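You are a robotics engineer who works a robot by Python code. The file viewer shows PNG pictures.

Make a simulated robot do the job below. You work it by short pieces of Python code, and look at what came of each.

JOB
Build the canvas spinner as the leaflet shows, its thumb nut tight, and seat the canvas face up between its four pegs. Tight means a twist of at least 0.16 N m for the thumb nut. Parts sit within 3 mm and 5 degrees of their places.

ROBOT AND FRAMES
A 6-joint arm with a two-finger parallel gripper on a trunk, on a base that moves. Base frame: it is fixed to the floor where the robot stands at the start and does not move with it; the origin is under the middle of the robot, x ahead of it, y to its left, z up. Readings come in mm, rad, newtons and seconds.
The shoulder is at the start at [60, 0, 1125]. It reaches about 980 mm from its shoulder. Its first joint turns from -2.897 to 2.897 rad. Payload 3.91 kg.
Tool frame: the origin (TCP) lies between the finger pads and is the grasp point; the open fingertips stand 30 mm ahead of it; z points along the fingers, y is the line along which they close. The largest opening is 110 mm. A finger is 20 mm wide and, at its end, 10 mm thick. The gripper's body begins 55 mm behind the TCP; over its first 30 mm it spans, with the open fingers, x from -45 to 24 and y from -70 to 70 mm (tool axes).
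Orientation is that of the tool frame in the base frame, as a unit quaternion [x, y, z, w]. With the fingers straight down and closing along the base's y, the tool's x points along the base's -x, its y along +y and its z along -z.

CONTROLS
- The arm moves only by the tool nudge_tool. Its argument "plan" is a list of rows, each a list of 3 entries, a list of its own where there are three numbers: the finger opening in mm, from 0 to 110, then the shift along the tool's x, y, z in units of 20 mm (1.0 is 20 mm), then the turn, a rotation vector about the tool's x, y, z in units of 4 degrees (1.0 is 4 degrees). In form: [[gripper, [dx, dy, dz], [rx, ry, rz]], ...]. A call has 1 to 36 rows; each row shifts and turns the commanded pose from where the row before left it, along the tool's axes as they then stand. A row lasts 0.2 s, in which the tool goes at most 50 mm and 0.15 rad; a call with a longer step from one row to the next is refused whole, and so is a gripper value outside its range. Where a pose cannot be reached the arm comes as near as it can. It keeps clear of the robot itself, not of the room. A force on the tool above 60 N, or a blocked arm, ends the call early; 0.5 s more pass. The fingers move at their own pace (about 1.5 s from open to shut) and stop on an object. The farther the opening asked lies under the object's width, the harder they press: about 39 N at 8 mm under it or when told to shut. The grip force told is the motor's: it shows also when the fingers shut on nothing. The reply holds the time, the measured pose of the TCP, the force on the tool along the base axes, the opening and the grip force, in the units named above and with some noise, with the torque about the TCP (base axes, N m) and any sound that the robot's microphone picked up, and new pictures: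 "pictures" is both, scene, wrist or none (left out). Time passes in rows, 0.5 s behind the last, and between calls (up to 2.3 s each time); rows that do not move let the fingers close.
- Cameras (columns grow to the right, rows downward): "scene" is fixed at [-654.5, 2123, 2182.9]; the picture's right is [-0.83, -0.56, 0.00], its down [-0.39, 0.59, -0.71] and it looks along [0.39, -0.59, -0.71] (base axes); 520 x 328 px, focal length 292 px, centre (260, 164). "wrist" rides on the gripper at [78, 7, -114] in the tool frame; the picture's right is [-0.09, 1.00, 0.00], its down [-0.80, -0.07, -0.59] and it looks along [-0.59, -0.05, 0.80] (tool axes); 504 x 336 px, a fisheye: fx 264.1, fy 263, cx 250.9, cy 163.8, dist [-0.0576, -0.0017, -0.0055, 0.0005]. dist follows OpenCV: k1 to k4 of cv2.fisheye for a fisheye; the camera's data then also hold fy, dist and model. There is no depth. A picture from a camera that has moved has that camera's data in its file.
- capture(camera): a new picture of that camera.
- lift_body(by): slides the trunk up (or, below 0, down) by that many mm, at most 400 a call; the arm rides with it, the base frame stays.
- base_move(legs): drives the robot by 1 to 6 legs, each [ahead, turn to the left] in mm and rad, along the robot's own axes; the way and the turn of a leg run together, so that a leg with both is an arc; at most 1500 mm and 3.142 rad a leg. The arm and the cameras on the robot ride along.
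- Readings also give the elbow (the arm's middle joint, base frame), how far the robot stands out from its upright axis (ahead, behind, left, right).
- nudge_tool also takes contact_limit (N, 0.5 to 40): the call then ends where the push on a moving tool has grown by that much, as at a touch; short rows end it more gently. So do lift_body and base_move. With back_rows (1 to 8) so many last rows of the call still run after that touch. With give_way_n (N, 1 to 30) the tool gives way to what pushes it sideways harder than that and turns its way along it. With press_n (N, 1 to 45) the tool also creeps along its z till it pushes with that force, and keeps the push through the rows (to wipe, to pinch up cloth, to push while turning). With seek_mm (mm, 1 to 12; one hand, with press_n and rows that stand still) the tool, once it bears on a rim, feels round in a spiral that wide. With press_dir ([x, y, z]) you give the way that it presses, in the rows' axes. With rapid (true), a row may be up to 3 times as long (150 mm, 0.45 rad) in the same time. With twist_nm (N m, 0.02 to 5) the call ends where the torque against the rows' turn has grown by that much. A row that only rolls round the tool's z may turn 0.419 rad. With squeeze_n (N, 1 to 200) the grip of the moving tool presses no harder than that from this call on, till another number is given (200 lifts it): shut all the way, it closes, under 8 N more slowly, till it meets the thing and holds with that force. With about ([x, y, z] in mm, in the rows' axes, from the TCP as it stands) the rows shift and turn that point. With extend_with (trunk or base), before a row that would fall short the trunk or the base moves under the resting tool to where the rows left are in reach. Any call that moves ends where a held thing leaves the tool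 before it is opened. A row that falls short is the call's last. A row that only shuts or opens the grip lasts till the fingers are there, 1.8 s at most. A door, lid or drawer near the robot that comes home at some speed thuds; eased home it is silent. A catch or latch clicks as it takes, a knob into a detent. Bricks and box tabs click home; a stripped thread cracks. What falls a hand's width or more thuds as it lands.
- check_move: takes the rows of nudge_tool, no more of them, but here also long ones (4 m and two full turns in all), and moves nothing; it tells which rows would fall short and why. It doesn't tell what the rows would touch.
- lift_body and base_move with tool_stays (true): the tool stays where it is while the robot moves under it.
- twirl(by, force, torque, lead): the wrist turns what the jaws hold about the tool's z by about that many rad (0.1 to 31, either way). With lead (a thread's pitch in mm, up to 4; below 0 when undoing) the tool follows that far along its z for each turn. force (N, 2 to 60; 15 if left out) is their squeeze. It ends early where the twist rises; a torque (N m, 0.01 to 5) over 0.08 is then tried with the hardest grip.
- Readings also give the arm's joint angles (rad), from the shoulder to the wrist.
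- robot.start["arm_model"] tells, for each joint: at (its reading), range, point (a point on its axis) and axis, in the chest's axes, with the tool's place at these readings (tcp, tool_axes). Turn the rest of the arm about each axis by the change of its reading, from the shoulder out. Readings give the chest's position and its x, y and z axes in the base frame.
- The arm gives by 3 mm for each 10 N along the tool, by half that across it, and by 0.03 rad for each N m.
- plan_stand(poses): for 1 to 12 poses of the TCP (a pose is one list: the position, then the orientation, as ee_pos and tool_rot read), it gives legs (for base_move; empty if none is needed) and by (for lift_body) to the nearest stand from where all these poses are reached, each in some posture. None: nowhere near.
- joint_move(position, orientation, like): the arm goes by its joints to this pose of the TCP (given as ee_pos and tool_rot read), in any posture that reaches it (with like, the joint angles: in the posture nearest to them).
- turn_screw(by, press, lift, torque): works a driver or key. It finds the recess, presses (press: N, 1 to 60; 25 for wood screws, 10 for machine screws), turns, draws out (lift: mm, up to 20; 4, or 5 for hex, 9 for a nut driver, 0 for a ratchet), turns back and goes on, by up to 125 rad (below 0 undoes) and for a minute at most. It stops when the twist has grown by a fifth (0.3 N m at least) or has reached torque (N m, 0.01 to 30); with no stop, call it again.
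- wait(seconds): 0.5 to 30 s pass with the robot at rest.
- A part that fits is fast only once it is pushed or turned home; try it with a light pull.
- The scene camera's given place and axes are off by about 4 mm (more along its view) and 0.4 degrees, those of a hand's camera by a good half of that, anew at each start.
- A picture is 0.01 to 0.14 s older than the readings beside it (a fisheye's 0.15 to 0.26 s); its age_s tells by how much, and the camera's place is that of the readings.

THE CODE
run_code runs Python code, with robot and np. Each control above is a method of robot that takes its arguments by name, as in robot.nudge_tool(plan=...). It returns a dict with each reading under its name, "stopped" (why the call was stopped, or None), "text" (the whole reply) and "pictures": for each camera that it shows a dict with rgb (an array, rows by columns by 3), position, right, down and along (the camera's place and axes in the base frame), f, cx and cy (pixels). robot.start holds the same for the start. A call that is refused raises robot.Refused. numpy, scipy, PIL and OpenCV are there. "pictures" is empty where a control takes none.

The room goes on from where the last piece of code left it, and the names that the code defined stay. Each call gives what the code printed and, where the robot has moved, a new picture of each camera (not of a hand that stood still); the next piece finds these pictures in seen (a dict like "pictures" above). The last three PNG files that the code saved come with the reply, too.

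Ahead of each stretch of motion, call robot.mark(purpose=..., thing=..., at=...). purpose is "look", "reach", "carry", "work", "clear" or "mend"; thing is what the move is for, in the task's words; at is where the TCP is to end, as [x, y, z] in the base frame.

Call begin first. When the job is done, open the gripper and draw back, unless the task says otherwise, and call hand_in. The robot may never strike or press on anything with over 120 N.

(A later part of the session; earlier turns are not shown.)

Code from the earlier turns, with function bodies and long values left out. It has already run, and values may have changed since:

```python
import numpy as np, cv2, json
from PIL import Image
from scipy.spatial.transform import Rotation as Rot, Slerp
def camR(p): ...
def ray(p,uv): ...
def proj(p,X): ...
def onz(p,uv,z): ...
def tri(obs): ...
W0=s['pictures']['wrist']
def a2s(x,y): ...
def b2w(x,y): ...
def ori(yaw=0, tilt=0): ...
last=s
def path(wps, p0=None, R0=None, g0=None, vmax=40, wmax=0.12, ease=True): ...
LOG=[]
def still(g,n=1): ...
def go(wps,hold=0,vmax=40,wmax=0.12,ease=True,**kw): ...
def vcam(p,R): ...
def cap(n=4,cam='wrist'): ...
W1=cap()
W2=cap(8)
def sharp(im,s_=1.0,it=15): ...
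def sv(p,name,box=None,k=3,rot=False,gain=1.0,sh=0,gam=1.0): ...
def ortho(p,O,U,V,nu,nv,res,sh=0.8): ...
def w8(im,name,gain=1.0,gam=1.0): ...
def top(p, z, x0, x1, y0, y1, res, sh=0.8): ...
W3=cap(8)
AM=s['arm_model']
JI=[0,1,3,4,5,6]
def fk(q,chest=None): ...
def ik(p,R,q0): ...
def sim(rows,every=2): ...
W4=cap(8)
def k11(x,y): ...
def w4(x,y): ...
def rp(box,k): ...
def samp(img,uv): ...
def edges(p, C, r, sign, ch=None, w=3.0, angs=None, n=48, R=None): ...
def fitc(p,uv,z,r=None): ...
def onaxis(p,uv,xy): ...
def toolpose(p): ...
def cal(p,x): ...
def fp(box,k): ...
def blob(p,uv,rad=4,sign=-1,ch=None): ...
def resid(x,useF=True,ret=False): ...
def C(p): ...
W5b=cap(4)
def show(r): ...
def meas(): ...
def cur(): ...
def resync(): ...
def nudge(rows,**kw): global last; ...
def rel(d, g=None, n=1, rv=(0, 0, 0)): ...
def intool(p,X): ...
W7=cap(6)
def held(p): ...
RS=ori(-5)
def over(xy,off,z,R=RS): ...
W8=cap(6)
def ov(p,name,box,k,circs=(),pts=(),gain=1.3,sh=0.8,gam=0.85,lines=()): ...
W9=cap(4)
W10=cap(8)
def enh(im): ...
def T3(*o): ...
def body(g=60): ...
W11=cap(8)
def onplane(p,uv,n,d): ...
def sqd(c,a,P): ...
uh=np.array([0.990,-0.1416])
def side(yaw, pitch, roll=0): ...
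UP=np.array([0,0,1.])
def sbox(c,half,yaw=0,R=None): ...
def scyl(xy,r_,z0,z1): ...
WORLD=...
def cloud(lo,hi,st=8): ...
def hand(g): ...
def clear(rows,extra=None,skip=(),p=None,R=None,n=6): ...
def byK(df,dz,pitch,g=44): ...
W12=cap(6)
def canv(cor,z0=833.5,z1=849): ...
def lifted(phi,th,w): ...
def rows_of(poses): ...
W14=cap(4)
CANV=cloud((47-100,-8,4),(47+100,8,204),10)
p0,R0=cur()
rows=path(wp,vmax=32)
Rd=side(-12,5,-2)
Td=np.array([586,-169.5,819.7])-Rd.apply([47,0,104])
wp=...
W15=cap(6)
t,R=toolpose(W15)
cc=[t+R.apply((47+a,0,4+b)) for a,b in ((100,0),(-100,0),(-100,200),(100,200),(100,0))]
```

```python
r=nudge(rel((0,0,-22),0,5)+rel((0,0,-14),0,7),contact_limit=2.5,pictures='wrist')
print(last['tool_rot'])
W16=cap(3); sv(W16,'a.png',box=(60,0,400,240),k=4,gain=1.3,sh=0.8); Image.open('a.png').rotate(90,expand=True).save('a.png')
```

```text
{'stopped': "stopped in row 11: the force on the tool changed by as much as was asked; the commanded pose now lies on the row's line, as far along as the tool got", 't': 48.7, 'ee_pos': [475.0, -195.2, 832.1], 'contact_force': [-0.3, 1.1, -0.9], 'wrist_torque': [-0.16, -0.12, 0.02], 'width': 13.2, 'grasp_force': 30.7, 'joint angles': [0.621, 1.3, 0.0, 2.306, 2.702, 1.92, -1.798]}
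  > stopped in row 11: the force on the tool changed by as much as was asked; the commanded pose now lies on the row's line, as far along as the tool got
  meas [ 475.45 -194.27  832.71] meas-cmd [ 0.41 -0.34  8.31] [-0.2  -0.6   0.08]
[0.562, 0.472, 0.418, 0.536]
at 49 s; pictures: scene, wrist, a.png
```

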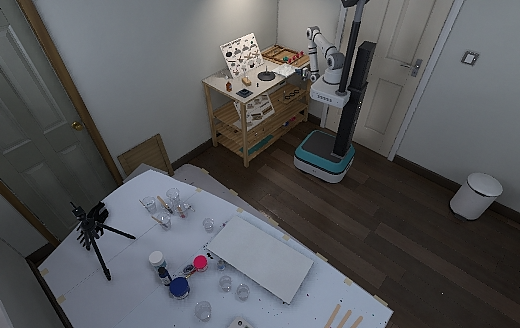

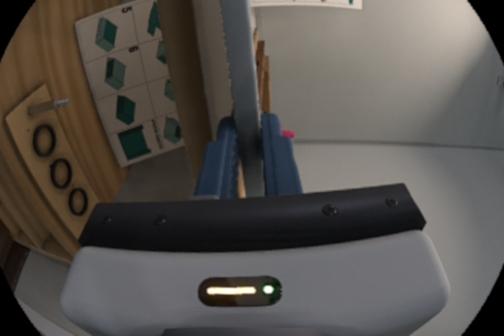

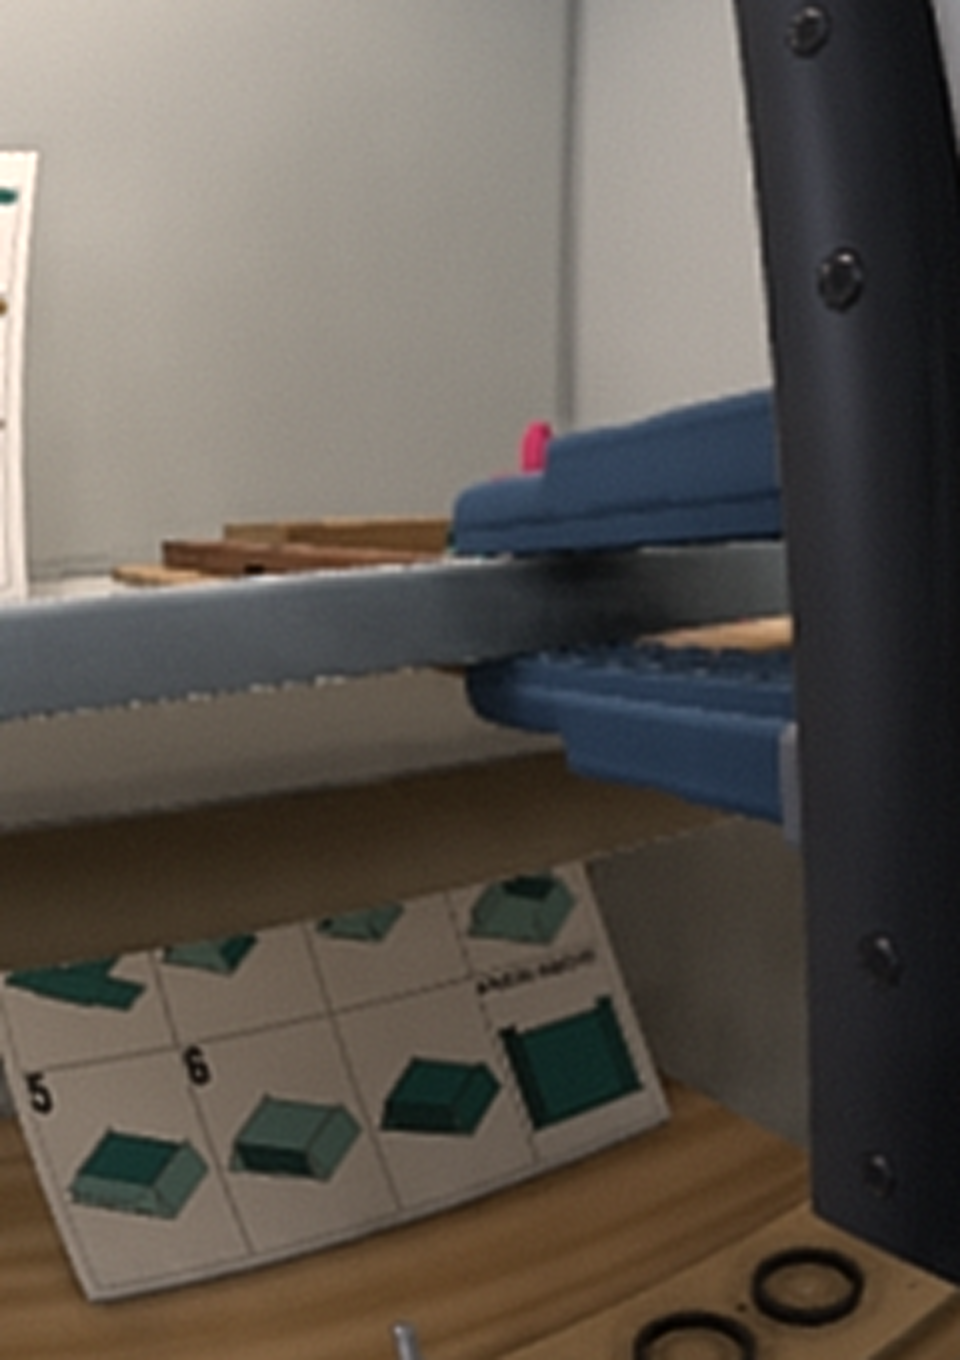

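```python
p0,R0=cur(); piv=p0+R0.apply([0,-7,204])
R1=side(-12,2.2,-2); p1=piv-R1.apply([0,-7,204]); print(p1)
f12=np.array([np.cos(np.radians(-12)),np.sin(np.radians(-12)),0])
rowsA=path([(p1,R1,0)],wmax=0.017,ease=False)+still(40,1)
wp=[(p1-f12*20+UP*0.5,side(-12,5,-2),40),(p1-f12*42+UP*12,side(-12,16,-2),44),(np.array([455,-215,900]),side(-12,50),60),(np.array([480,-230,985]),ori(-60,5),66)]
rowsB=path(wp,p0=p1,R0=R1,g0=40)
WORLD['canvas']=sbox((586,-169.5,812),(100,100,8),R=Rot.from_euler('ZX',[-12,-2],degrees=True))
clear(rowsB,p=p1,R=R1); sim(rowsA+rowsB,3); print(robot.check_move(plan=rowsA+rowsB)['text'])
P=[[890,-464,840]+list(ori(-6.5).as_quat()),[871,-593,840]+list(ori(-9.7).as_quat()),[701,0,900]+list(RS.as_quat()),[600,0,930]+list(RS.as_quat())]
print(robot.plan_stand(poses=[[float(x) for x in p] for p in P])['text'])
print(last['stands out'],last['robot x, y, heading'])
```

```text
[ 474.81 -193.86  825.02]
clear: [(('finger', 'canvas'), (1.3, 0)), (('finger', 'table'), (23.2, 0)), (('finger', 'board'), (61.2, 0)), (('body', 'canvas'), (66.2, 0)), (('body', 'table'), (107.1, 0)), (('cam', 'canvas'), (109.3, 0))]
0 [ 475. -194.  830.] [0.61, 1.31, 2.3, 2.71, 1.94, -1.8]
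3 [ 475. -194.  825.] [0.61, 1.34, 2.28, 2.7, 1.97, -1.8]
6 [ 434. -185.  836.] [0.67, 1.22, 2.46, 2.69, 1.8, -1.84]
9 [ 443. -200.  870.] [0.64, 0.87, 2.53, 2.77, 1.21, -1.7]
12 [ 457. -217.  906.] [0.61, 0.6, 2.43, 2.66, 0.56, -1.53]
15 [ 467. -224.  938.] [0.58, 0.49, 2.3, 1.8, 0.19, -0.89]
18 [ 475. -229.  967.] [0.53, 0.46, 2.15, 0.17, 0.34, 0.53]
21 [ 480. -230.  985.] [0.48, 0.47, 2.04, -0.09, 0.56, 0.64]
every row is in reach
legs: [[0.0, -0.785], [318.2, 0.0], [0.0, 0.785]]
by: 0.0
[507.0, 260.0, 263.0, 308.0] [-0.6, 1.2, 0.005]
at 49 s; pictures: scene, wrist
```

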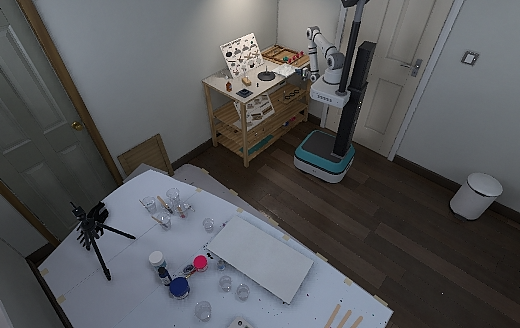

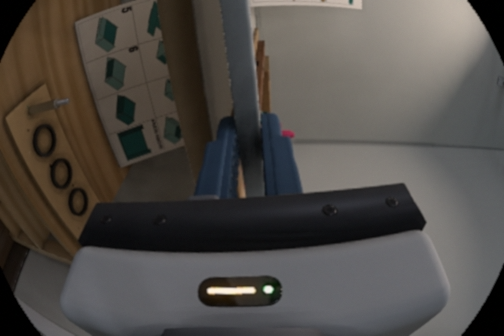

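```python
wp=[(p1-f12*20+UP*0.5,side(-12,5,-2),40),(p1-f12*40+UP*12,side(-11,15,-2),44),(np.array([470,-215,885]),side(5,42),60),(np.array([530,-245,950]),ori(-70,14),66),(np.array([670,-340,985]),ori(-6.5,6),66)]
rowsB=path(wp,p0=p1,R0=R1,g0=40,wmax=0.135)
clear(rowsB,p=p1,R=R1); sim(rowsA+rowsB,3); print(len(rowsB))
r=nudge(rowsA,pictures='wrist')
W17=cap(3); sv(W17,'a.png',box=(60,0,400,240),k=4,gain=1.3,sh=0.8); Image.open('a.png').rotate(90,expand=True).save('a.png')
```

```text
clear: [(('finger', 'canvas'), (1.3, 0)), (('finger', 'table'), (23.4, 0)), (('finger', 'board'), (61.3, 0)), (('body', 'canvas'), (66.3, 0)), (('finger', 'peg1'), (81.6, 19)), (('finger', 'peg2'), (85.9, 21))]
0 [ 475. -194.  830.] [0.61, 1.31, 2.3, 2.71, 1.94, -1.8]
3 [ 475. -194.  825.] [0.61, 1.34, 2.28, 2.7, 1.97, -1.8]
6 [ 436. -186.  839.] [0.69, 1.19, 2.47, 2.65, 1.73, -1.85]
9 [ 461. -209.  875.] [0.73, 0.83, 2.43, 2.44, 1.02, -1.68]
12 [ 488. -225.  908.] [0.62, 0.62, 2.29, 2.23, 0.42, -1.41]
15 [ 514. -237.  939.] [0.47, 0.56, 2.09, -0.06, 0.2, 0.86]
18 [ 548. -255.  958.] [0.43, 0.61, 1.88, -0.29, 0.49, 0.85]
21 [ 593. -285.  973.] [0.47, 0.68, 1.67, -0.08, 0.62, 0.24]
24 [ 648. -324.  983.] [0.51, 0.83, 1.35, 0.03, 0.84, -0.27]
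26 [ 670. -340.  985.] [0.52, 0.91, 1.19, 0.05, 0.95, -0.43]
23
{'stopped': None, 't': 50.6, 'ee_pos': [472.8, -193.7, 822.8], 'contact_force': [-0.8, -0.1, 0.3], 'wrist_torque': [0.04, -0.01, 0.03], 'width': 40.5, 'grasp_force': 0.1, 'joint angles': [0.614, 1.339, 0.0, 2.281, 2.707, 1.957, -1.803]}
  meas [ 474.28 -192.9   823.88] meas-cmd [-0.53  0.96 -1.13] [ 0.04  0.8  -0.14]
at 51 s; pictures: scene, wrist, a.png
```

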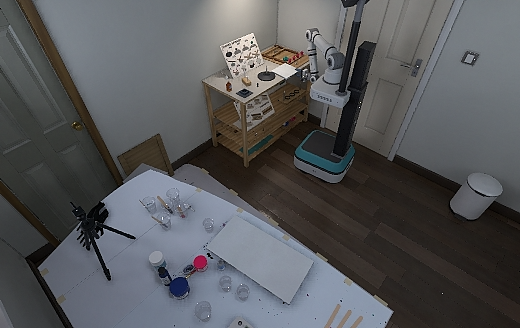

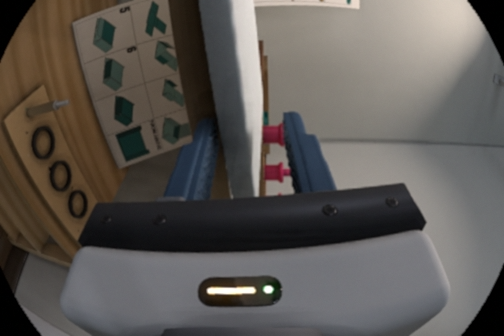

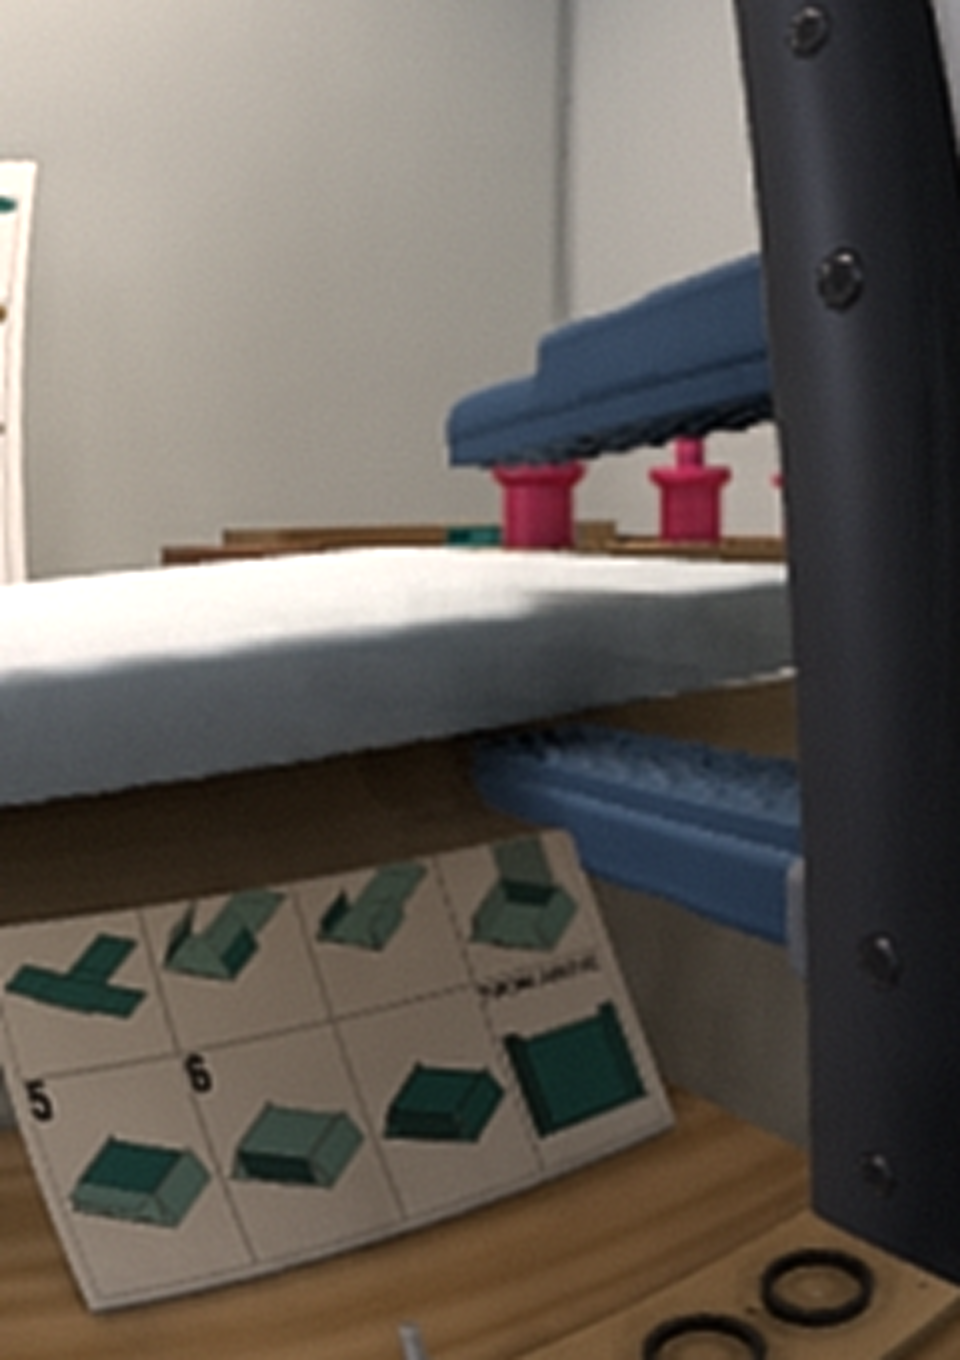

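```python
def jpath(qa,qb,pa,Ra,pb,Rb,n,g,via=None):
    # poses along a joint-space line, corrected to hit both ends exactly
    u=np.linspace(0,1,n+1)[1:]
    def Q(x):
        q=qa+(qb-qa)*x
        if via is not None: q=q+via*4*x*(1-x)
        return q
    fa,Fa=fk(qa); fb,Fb=fk(qb); out=[]
    for x in u:
        p,R=fk(Q(x)); out.append((p+(pa-fa)*(1-x)+(pb-fb)*x,Rot.from_rotvec((Ra*Fa.inv()).as_rotvec()*(1-x)+(Rb*Fb.inv()).as_rotvec()*x)*R,g))
    return out
pa,Ra=p1-f12*40+UP*12,side(-11,15,-2)
qa=ik(pa,Ra,last['joint angles']); pb,Rb=np.array([670,-340,985.]),ori(-6.5,6); qb=ik(pb,Rb,[0.5,0.9,0,1.2,0.05,0.95,-0.4])
mid=jpath(qa,qb,pa,Ra,pb,Rb,5,66,via=np.array([0,-0.12,0,0.05,0,-0.4,0]))
wp=[(p1-f12*20+UP*0.5,side(-12,5,-2),42),(pa,Ra,48)]+mid
rowsB=path(wp,wmax=0.135); clear(rowsB); sim(rowsB,2); print(len(rowsB))
```

```text
clear: [(('finger', 'canvas'), (-8.0, 7)), (('body', 'canvas'), (-7.4, 8)), (('finger', 'table'), (-1.2, 7)), (('body', 'table'), (26.9, 9)), (('finger', 'peg1'), (28.3, 18)), (('wrist', 'canvas'), (40.4, 9))]
0 [ 460. -191.  825.] [0.63, 1.34, 2.32, 2.68, 1.97, -1.83]
2 [ 436. -184.  838.] [0.69, 1.21, 2.46, 2.62, 1.76, -1.86]
4 [ 469. -158.  844.] [0.69, 1.13, 2.39, 2.39, 1.55, -1.78]
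6 [ 513. -135.  848.] [0.65, 1.08, 2.25, 2.17, 1.37, -1.59]
8 [ 534. -131.  855.] [0.64, 1.02, 2.13, 1.91, 1.19, -1.46]
10 [ 552. -130.  862.] [0.62, 0.98, 2.0, 1.62, 1.07, -1.28]
12 [ 572. -151.  871.] [0.59, 0.93, 1.87, 1.35, 0.94, -1.15]
14 [ 595. -188.  885.] [0.58, 0.91, 1.71, 1.03, 0.88, -0.96]
16 [ 622. -234.  909.] [0.56, 0.89, 1.55, 0.71, 0.85, -0.78]
18 [ 647. -283.  941.] [0.54, 0.89, 1.38, 0.38, 0.87, -0.6]
20 [ 666. -330.  977.] [0.52, 0.9, 1.22, 0.1, 0.94, -0.45]
21 [ 670. -340.  985.] [0.52, 0.91, 1.19, 0.05, 0.95, -0.43]
22
at 51 s; pictures: none, as the robot has not moved
```

```python
mid=jpath(qa,qb,pa,Ra,pb,Rb,6,66,via=np.array([0,-0.42,0,0.16,0,-0.68,0]))
wp=[(p1-f12*20+UP*0.5,side(-12,5,-2),42),(pa,Ra,48)]+mid
rowsB=path(wp,wmax=0.135); clear(rowsB); sim(rowsB,2); print(len(rowsB))
```

```text
clear: [(('finger', 'canvas'), (-4.3, 4)), (('finger', 'table'), (23.1, 0)), (('body', 'canvas'), (39.0, 6)), (('finger', 'board'), (61.1, 0)), (('body', 'table'), (83.1, 6)), (('finger', 'peg2'), (88.2, 20))]
0 [ 461. -191.  825.] [0.63, 1.34, 2.32, 2.68, 1.97, -1.83]
2 [ 436. -185.  839.] [0.69, 1.2, 2.46, 2.63, 1.76, -1.86]
4 [ 473. -161.  864.] [0.68, 1.04, 2.42, 2.43, 1.48, -1.78]
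6 [ 513. -149.  890.] [0.65, 0.9, 2.32, 2.19, 1.21, -1.6]
8 [ 532. -153.  915.] [0.64, 0.78, 2.23, 1.94, 0.98, -1.47]
10 [ 553. -167.  941.] [0.61, 0.69, 2.12, 1.67, 0.8, -1.32]
12 [ 580. -204.  971.] [0.6, 0.64, 1.97, 1.33, 0.68, -1.13]
14 [ 618. -245. 1005.] [0.58, 0.63, 1.78, 0.97, 0.63, -0.93]
16 [ 657. -285. 1019.] [0.55, 0.71, 1.53, 0.56, 0.69, -0.7]
18 [ 668. -322. 1007.] [0.53, 0.82, 1.3, 0.2, 0.86, -0.5]
20 [ 670. -340.  985.] [0.52, 0.91, 1.19, 0.05, 0.95, -0.43]
21
at 51 s; pictures: none, as the robot has not moved
```

```python
pa,Ra=p1-f12*30+UP*62,side(-4,32,-2)
qa=ik(pa,Ra,last['joint angles'])
mid=jpath(qa,qb,pa,Ra,pb,Rb,5,66,via=np.array([0,-0.28,0,0.12,0,-0.5,0]))
wp=[(p1-f12*20+UP*0.5,side(-12,5,-2),42),(p1-f12*40+UP*12,side(-11,15,-2),48),(pa,Ra,56)]+mid
rowsB=path(wp,wmax=0.135)
def clear(rows,extra=None,skip=(),p=None,R=None,n=6,frm=0):
    if p is None: p,R=cur()
    res={}
    for i,(g,d,rv) in enumerate(rows):
        for h in (0.5,1):
            if i<frm: continue
            pp=p+R.apply(np.array(d)*20*h); RR=R*Rot.from_rotvec(np.radians(np.array(rv)*4*h))
            H=hand(max(g,0) if g>0 else last['width'])
            if extra is not None: H['held']=extra
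            for hk,Q in H.items():
                P=pp+RR.apply(Q)
                for k,f in WORLD.items():
                    if k in skip: continue
                    v=f(P).min()
                    if v<res.get((hk,k),(1e9,))[0]: res[(hk,k)]=(round(float(v),1),i)
        p=p+R.apply(np.array(d)*20); R=R*Rot.from_rotvec(np.radians(np.array(rv)*4))
    o=sorted(res.items(),key=lambda kv:kv[1][0]); print('clear:',o[:n]); return o[0][1][0]
m=clear(rowsB,frm=2); sim(rowsB,2)
if m>5:
    robot.mark(purpose='clear',thing='canvas',at=[670,-340,985])
    r=nudge(rowsB+still(66,1),squeeze_n=200,pictures='wrist')
    W18=cap(6); sv(W18,'a.png',k=3,rot=True,gain=1.2,sh=0.8)
```

```text
clear: [(('finger', 'canvas'), (17.5, 2)), (('finger', 'table'), (58.0, 2)), (('finger', 'peg2'), (88.2, 19)), (('finger', 'peg1'), (89.5, 19)), (('finger', 'board'), (92.7, 2)), (('body', 'canvas'), (94.2, 7))]
0 [ 460. -191.  825.] [0.63, 1.34, 2.32, 2.68, 1.97, -1.83]
2 [ 436. -186.  841.] [0.69, 1.18, 2.47, 2.65, 1.73, -1.85]
4 [ 444. -188.  884.] [0.69, 0.86, 2.54, 2.59, 1.25, -1.76]
6 [ 475. -178.  910.] [0.68, 0.72, 2.44, 2.32, 0.96, -1.65]
8 [ 513. -175.  934.] [0.64, 0.64, 2.3, 1.99, 0.77, -1.45]
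10 [ 546. -202.  961.] [0.62, 0.6, 2.13, 1.61, 0.63, -1.24]
12 [ 590. -235.  993.] [0.6, 0.6, 1.93, 1.21, 0.58, -1.03]
14 [ 636. -269. 1011.] [0.57, 0.66, 1.68, 0.78, 0.62, -0.78]
16 [ 662. -303. 1012.] [0.54, 0.76, 1.43, 0.38, 0.76, -0.58]
18 [ 670. -334.  991.] [0.52, 0.88, 1.22, 0.1, 0.92, -0.45]
19 [ 670. -340.  985.] [0.52, 0.91, 1.19, 0.05, 0.95, -0.43]
{'stopped': None, 't': 55.1, 'ee_pos': [671.6, -341.9, 980.4], 'contact_force': [0.1, 0.4, -0.9], 'wrist_torque': [0.0, 0.0, -0.01], 'width': 66.5, 'grasp_force': 0.1, 'joint angles': [0.52, 0.93, 0.0, 1.154, 0.045, 0.979, -0.426]}
  meas [ 671.05 -341.2   980.07] meas-cmd [ 1.05 -1.2  -4.93] [ 0.33  0.95 -0.18]
at 55 s; pictures: scene, wrist, a.png
```

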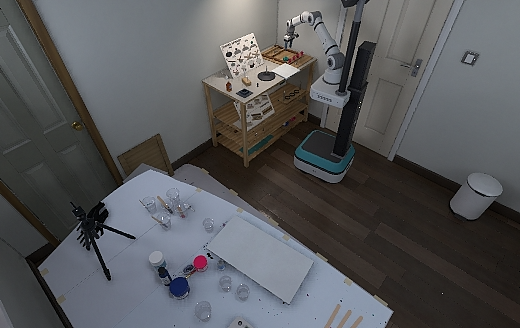

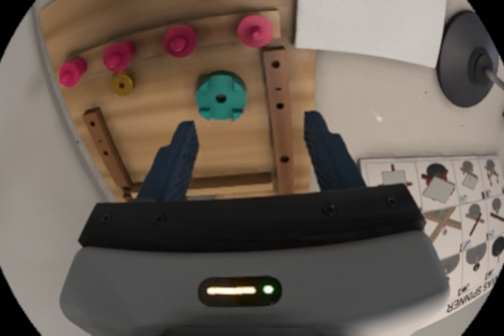

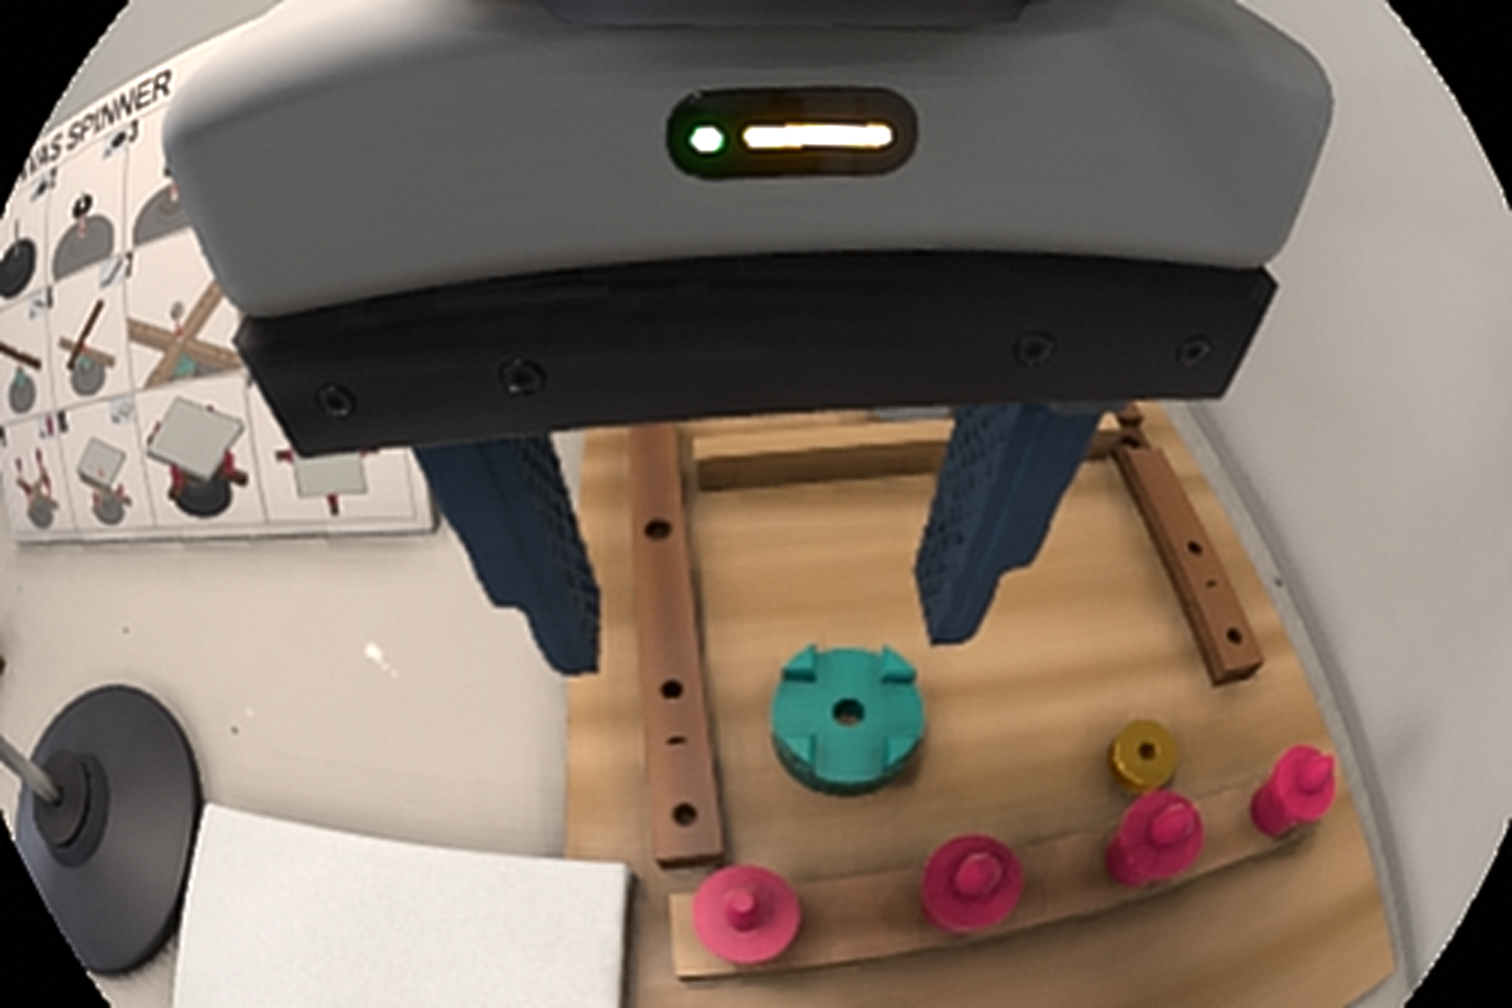

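```python
robot.mark(purpose='reach',thing='bearing',at=[890,-464,840])
r=robot.base_move(legs=[[0,-1.11],[283,0.965]],tool_stays=True); last=r; LOG.append(r); show(r)
print(r['robot x, y, heading'],r['chest position'],r['chest axes'],r['stands out'],r['tool_rot'])
resync(); print(cur()[0])
W19=cap(6); sv(W19,'a.png',k=3,rot=True,gain=1.2,sh=0.8)
```

```text
{'stopped': None, 't': 72.5, 'ee_pos': [663.7, -356.8, 981.3], 'contact_force': [0.5, 0.2, -0.3], 'wrist_torque': [0.04, 0.0, 0.04], 'width': 66.5, 'grasp_force': 0.2, 'joint angles': [0.337, 0.386, 0.0, 2.211, 0.075, 0.457, -0.408]}
[222.9, -156.1, -0.146] [224.0, -153.8, 1125.6] [[0.989, -0.1476, -0.0002], [0.1476, 0.989, 0.0], [0.0002, -0.0001, 1.0]] [505.0, 260.0, 263.0, 263.0] [0.072, 0.996, -0.003, 0.046]
[ 663.81 -355.88  981.34]
at 73 s; pictures: scene, wrist, a.png
```

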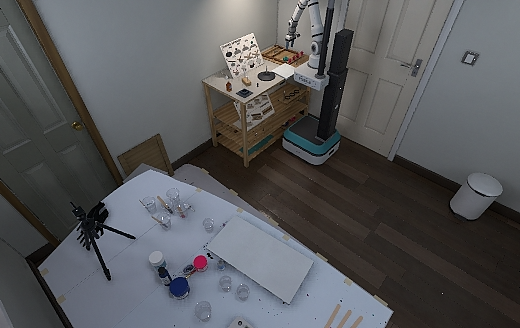

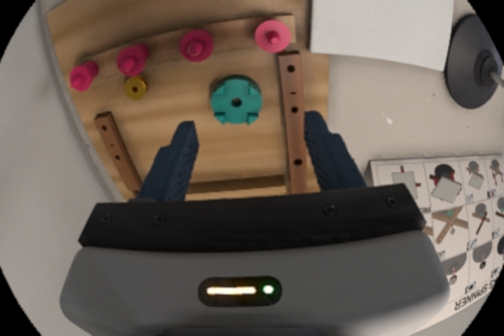

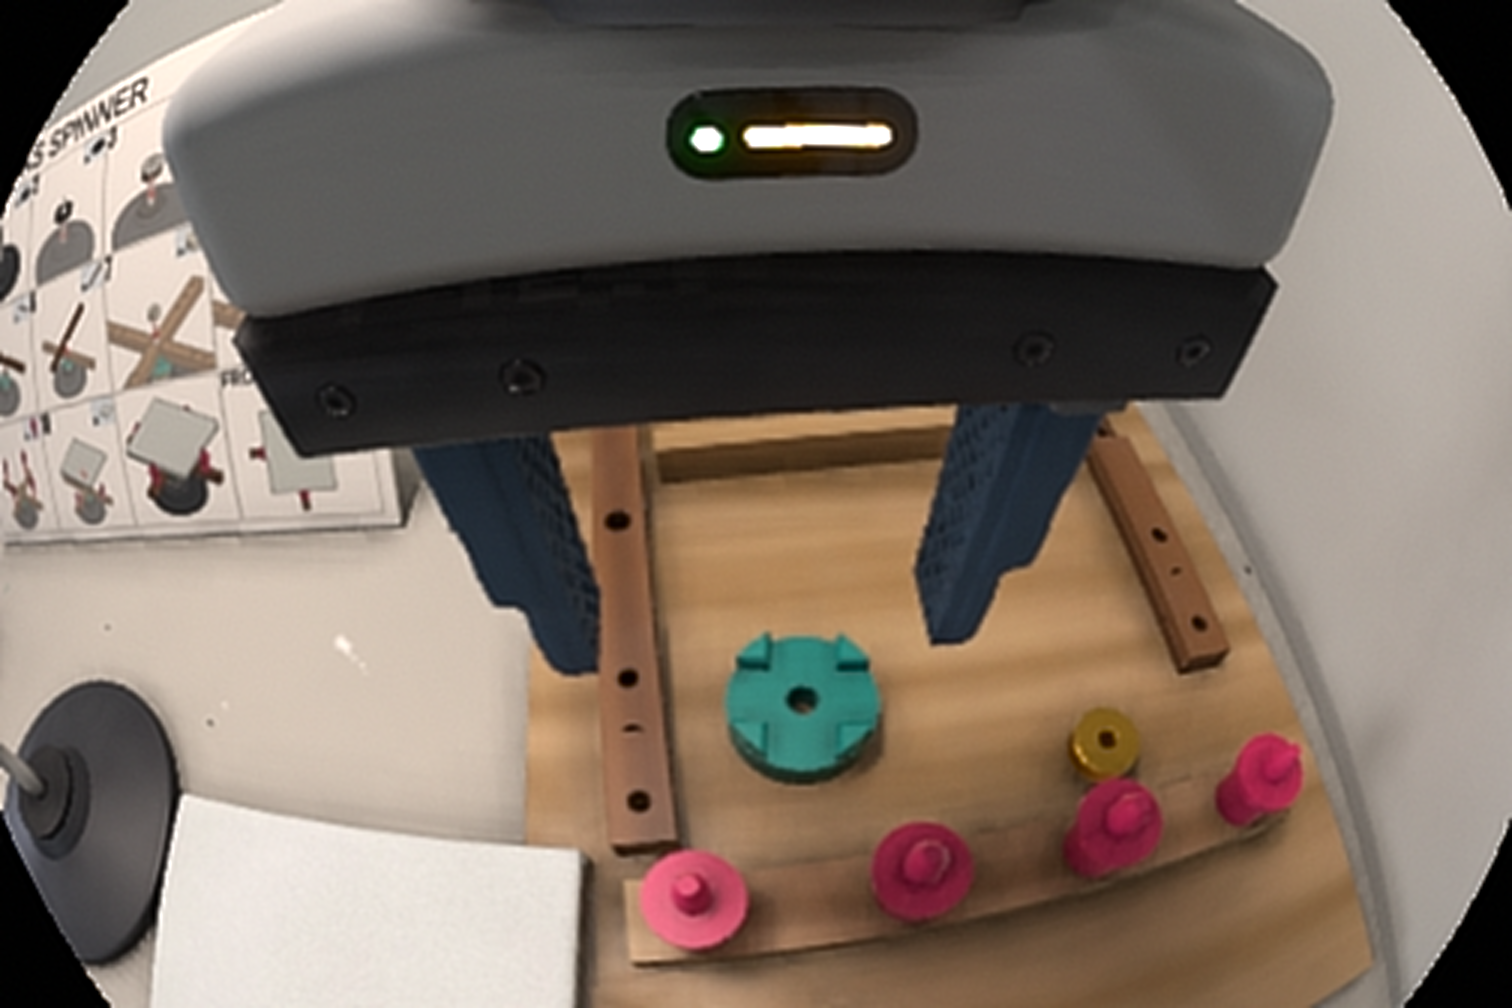

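```python
def fk(q,chest=None):
    p=np.array(AM['tcp'],float); R=np.array(AM['tool_axes'],float).T
    for j in JI[::-1]:
        a=np.array(AM['axis'][j]);a=a/np.linalg.norm(a); o=np.array(AM['point'][j])
        M=Rot.from_rotvec(a*(q[j]-AM['at'][j])).as_matrix()
        p=o+M@(p-o); R=M@R
    Cx=np.array(last['chest axes'],float).T
    return Cx@p+np.array(last['chest position']),Rot.from_matrix(Cx@R)
print(fk(last['joint angles'])[0])
F18={'hub':(848,711,6),'b1c':(657,528,6),'b1i':(672,689,5),'b1o':(685,813,6),'b2i':(1194,547,4),'b2o':(1234,635,4),'nut':(1146,750,4.5)}
F19={'hub':(802,699,6),'b1c':(617,520,6),'b1i':(627,678,5),'b1o':(638,800,6),'b2i':(1159,535,4),'b2o':(1199,623,4),'nut':(1106,738,4.5)}
for k in F18:
    z=819 if k=='nut' else 823.5
    a=blob(W18,w4(*F18[k][:2]),F18[k][2]); b=blob(W19,w4(*F19[k][:2]),F19[k][2])
    print(k,onz(C(W18),a,z),onz(C(W19),b,z))
for uv in [(1160,405),(1230,510),(1290,620),(1350,770),(1385,930)]: print(onz(C(W19),w4(*uv),800),end=' ')
print()
for uv in [(1180,405),(1250,505),(1310,620),(1365,770),(1400,950)]: print(onz(C(W19),w4(*uv),800),end=' ')
sv(W19,'a.png',box=(20,0,150,205),k=6,rot=True,gain=1.3,sh=0.8)
```

```text
[ 664.73 -356.06  981.04]
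hub [ 708.82 -380.13  823.5 ] [ 712.5 -380.6  823.5]
b1c [ 812.03 -323.21  823.5 ] [ 818.02 -324.51  823.5 ]
b1i [ 731.65 -317.59  823.5 ] [ 736.31 -318.05  823.5 ]
b1o [ 680.65 -313.82  823.5 ] [ 684.33 -313.77  823.5 ]
b2i [ 743.58 -567.22  823.5 ] [ 746.37 -570.19  823.5 ]
b2o [ 692.72 -560.57  823.5 ] [ 694.7  -562.45  823.5 ]
nut [ 658.67 -492.39  819.  ] [ 660.83 -493.1   819.  ]
[ 854.24 -657.5   800.  ] [ 764.54 -650.73  800.  ] [ 687.28 -642.47  800.  ] [ 597.03 -628.57  800.  ] [ 509.42 -609.31  800.  ] 
[ 851.52 -673.6   800.  ] [ 764.1  -668.61  800.  ] [ 682.36 -656.95  800.  ] [ 592.03 -638.98  800.  ] [ 492.47 -615.37  800.  ]
at 73 s; pictures: a.png
```

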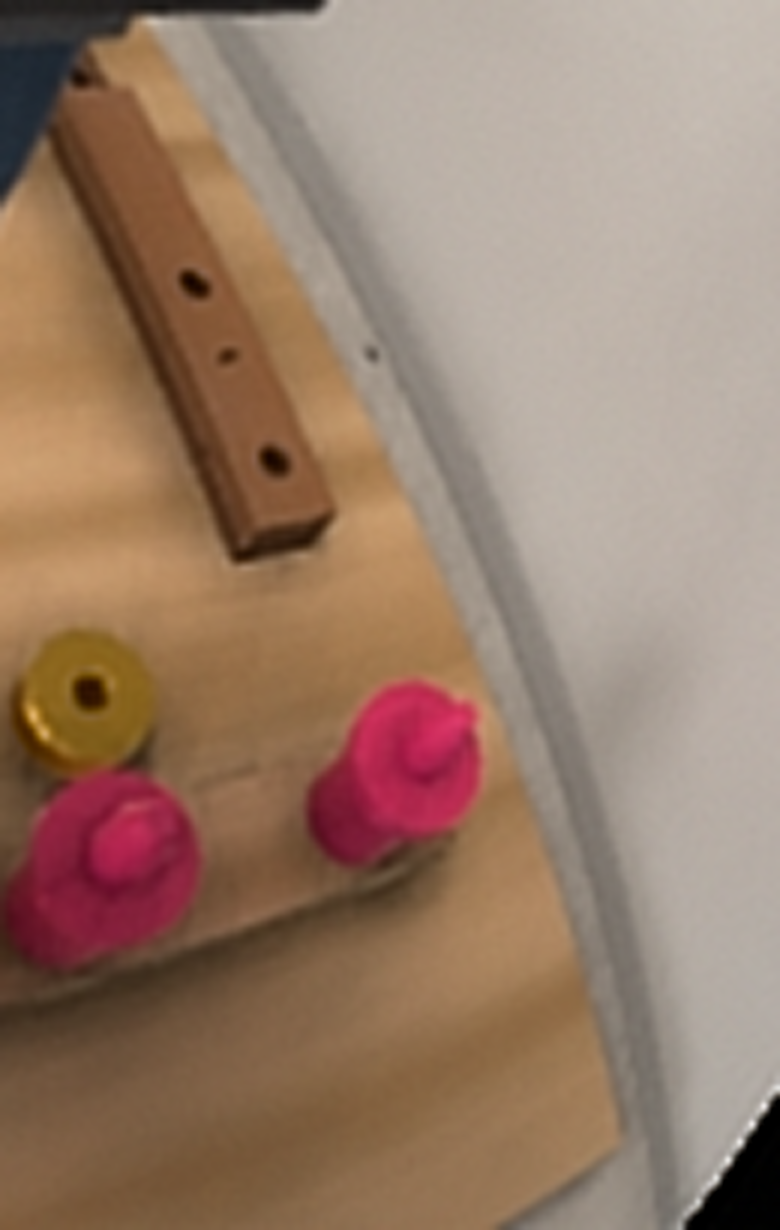

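```python
RB=ori(-6.5)
wp=[((830,-435,935),ori(-6.5,2),64),((888,-464,885),RB,64)]
rows=path(wp); clear(rows)
r=nudge(rows+still(64,2),pictures='wrist')
W20=cap(6); sv(W20,'a.png',box=(0,0,400,205),k=4,rot=True,gain=1.3,sh=0.8)
H_=C(W20)
for z in (817,820,823):
    c_=onz(H_,proj(H_,(890,-464,820)),z)
    print(z,fitc(H_,edges(H_,c_,22,-1,ch=(0,0,1),w=5,angs=np.arange(-100,100,8)),z),fitc(H_,edges(H_,c_,6.3,1,w=4),z),onz(C(W14),blob(W14,(200,49),7),z))
```

```text
clear: [(('finger', 'rail2'), (33.8, 8)), (('finger', 'rail1'), (36.1, 8)), (('finger', 'board'), (48.0, 8)), (('finger', 'table'), (55.0, 8)), (('finger', 'bar2'), (82.5, 8)), (('finger', 'peg2'), (83.0, 0))]
{'stopped': None, 't': 75.1, 'ee_pos': [889.0, -465.8, 884.3], 'contact_force': [-0.3, -0.3, -0.6], 'wrist_torque': [-0.03, -0.02, 0.05], 'width': 64.3, 'grasp_force': 0.2, 'joint angles': [0.314, 1.045, 0.0, 1.208, -0.002, 0.885, -0.346]}
  > mean force: [-0.36, 0.06, 0.1]
  meas [ 888.59 -464.77  883.74] meas-cmd [ 0.59 -0.77 -1.26] [-0.1  -0.21 -0.06]
817 [ 892.93 -464.8    18.86    2.84] [ 890.67 -464.01    8.97    2.54] [ 895.39 -465.58  817.  ]
820 [ 895.68 -464.76   19.46    2.69] [ 889.32 -463.83    8.93    2.55] [ 890.4  -464.06  820.  ]
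823 [ 893.84 -465.16   19.74    3.13] [ 888.03 -463.43    8.84    2.47] [ 885.42 -462.55  823.  ]
at 75 s; pictures: scene, wrist, a.png
```

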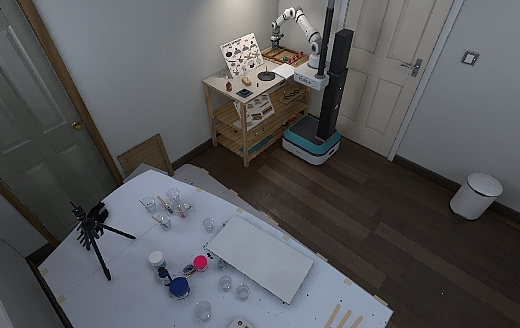

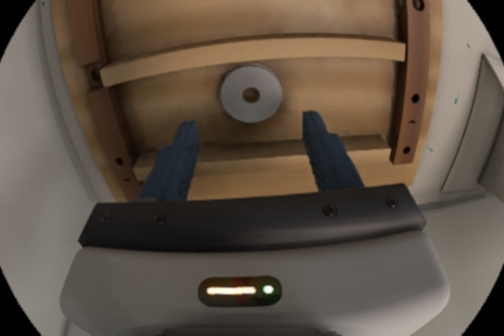

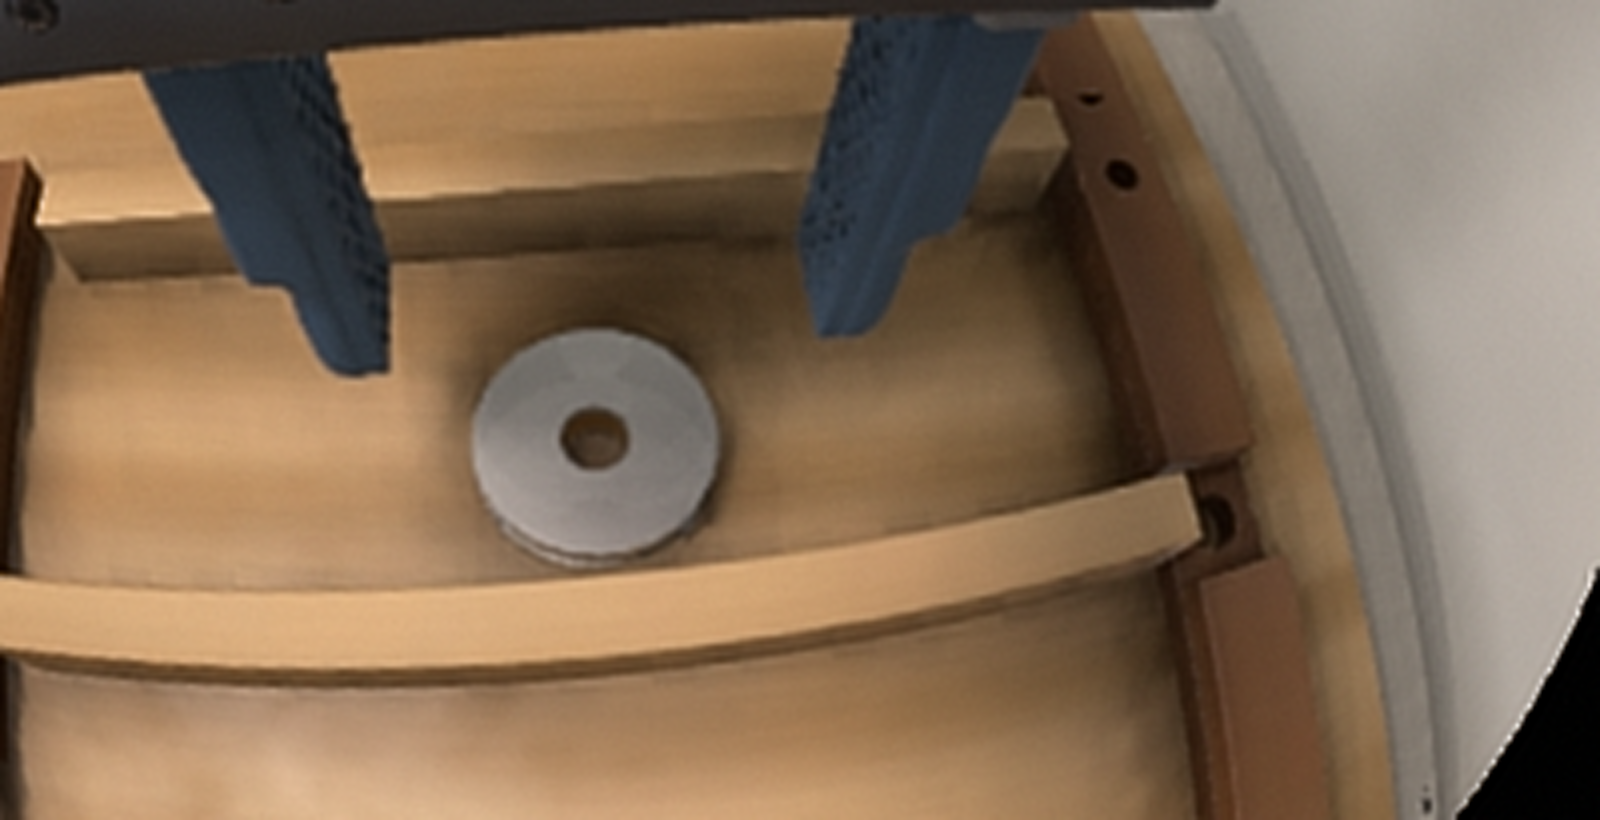

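```python
w20=rp((0,0,400,205),4)
for z in (817,820,823):
    c_=onz(H_,w20(595,438),z)
    print(z,fitc(H_,edges(H_,c_,22,-1,ch=(0,0,1),w=3,angs=np.arange(-100,100,8)),z),fitc(H_,edges(H_,c_,6.3,1,ch=(0,0,1),w=2.5),z),onz(C(W14),blob(W14,(200,49),7),z))
print('bar2 inner',onz(H_,blob(W20,w20(1122,174),5.5),823.5),'notch corners',[onz(H_,w20(*u),823.5).round(1).tolist() for u in [(1178,463),(1250,445),(1203,582),(1285,560)]])
print('table edge',[onz(H_,w20(*u),800).round(0).tolist() for u in [(1195,30),(1290,210),(1370,420),(1430,720)]])
print('rail1 end',[onz(H_,w20(*u),834).round(0).tolist() for u in [(1183,473),(1202,540)]],'rail2 end',[onz(H_,w20(*u),834).round(0).tolist() for u in [(1050,97),(1068,145)]])
```

```text
817 [ 880.75 -461.55   22.47    0.1 ] [ 880.5  -461.49    6.21    0.07] [ 895.39 -465.58  817.  ]
820 [ 879.6 -461.3   22.1    0.1] [ 879.36 -461.24    6.11    0.07] [ 890.4  -464.06  820.  ]
823 [ 878.46 -461.05   21.72    0.1 ] [ 878.22 -460.99    6.      0.07] [ 885.42 -462.55  823.  ]
bar2 inner [ 909.2  -588.84  823.5 ] notch corners [[842.2, -569.4, 823.5], [839.4, -588.9, 823.5], [817.1, -565.0, 823.5], [813.0, -586.6, 823.5]]
table edge [[965.0, -665.0, 800.0], [899.0, -659.0, 800.0], [834.0, -651.0, 800.0], [750.0, -638.0, 800.0]]
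rail1 end [[838.0, -562.0, 834.0], [824.0, -561.0, 834.0]] rail2 end [[926.0, -573.0, 834.0], [913.0, -571.0, 834.0]]
at 75 s; pictures: none, as the robot has not moved
```

```python
VIEWS={'W0':(W0,1),'W1':(W1,2.5),'W2':(W2,2.5),'W3':(W3,2.5),'W4':(W4,2.5),'W5':(W5b,1),'W7':(W7,1),'W8':(W8,1),'W9':(W9,1.5),'W10':(W10,1.3),'W11':(W11,1.3),'W12':(W12,1),'W14':(W14,1.5),'W15':(W15,1),'W18':(W18,2.5),'W19':(W19,1),'W20':(W20,1)}
FEAT={'dot':((662,-188,800),3),'teal':((916,-252,800),3),'b1c':((817,-324,824),6),'b1i':((735,-318,824),4.2),'b1o':((683,-314,824),4.2),'b1I':((899,-330,824),4.2),'b1O':((951,-334,824),4.2),
'b2i':((746,-569,824),4.2),'b2o':((694,-561,824),4.2),'b2I':((909,-589,824),4.2),'hub':((711,-381,824),6),'nut':((660,-493,820),3.5),'ring':((579,-361,817),6),'bear':((881,-462,822),6)}
sp1=onz(C(W19),w4(210,722),800); sp2=onz(C(W19),w4(107,627),800); sp3=onz(C(W19),w4(1248,570),800)
FEAT.update(sp1=(sp1,1.5),sp2=(sp2,1.5),sp3=(sp3,2)); print(sp1,sp2,sp3)
tiles=[];CAND=[]
for vn,(W,_) in VIEWS.items():
    Wc=C(W); sh_=sharp(W['rgb'],0.7)
    for fn,(X,r_) in FEAT.items():
        X=np.array(X,float); uv=proj(Wc,X); d=np.linalg.norm(X-Wc['position']); ca=(X-Wc['position'])@Wc['along']/d
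        if ca<0.45 or not(6<uv[0]<498 and 5<uv[1]<(200 if 80<uv[0]<425 else 300)): continue
        rad=max(3,r_*264/d*1.35+1.2)
        try: b=blob(W,uv,rad,-1,(1,0,0) if fn in('teal','dot') else None)
        except Exception: continue
        if not np.isfinite(b).all() or np.linalg.norm(np.array(b)-uv)>rad*1.3: continue
        h=rad*2; xs,ys=np.meshgrid(np.linspace(-h,h,100)+b[0],np.linspace(-h,h,100)+b[1])
        t=cv2.remap(sh_,xs.astype(np.float32),ys.astype(np.float32),cv2.INTER_CUBIC); t=np.clip(t*200/max(60,np.percentile(t,95)),0,255).astype(np.uint8).copy()
        cv2.drawMarker(t,(50,50),(0,255,0),cv2.MARKER_CROSS,8,1); cv2.putText(t,'%d %s %s'%(len(CAND),vn,fn),(1,11),0,0.38,(255,0,0),1)
        tiles.append(t); CAND.append((vn,fn,b))
while len(tiles)%14: tiles.append(np.zeros((100,100,3),np.uint8))
Image.fromarray(np.vstack([np.hstack(tiles[i:i+14]) for i in range(0,len(tiles),14)])).save('a.png')
```

```text
[759.68 -98.79 800.  ] [834.08   8.17 800.  ] [ 724.25 -634.81  800.  ]
at 75 s; pictures: a.png
```

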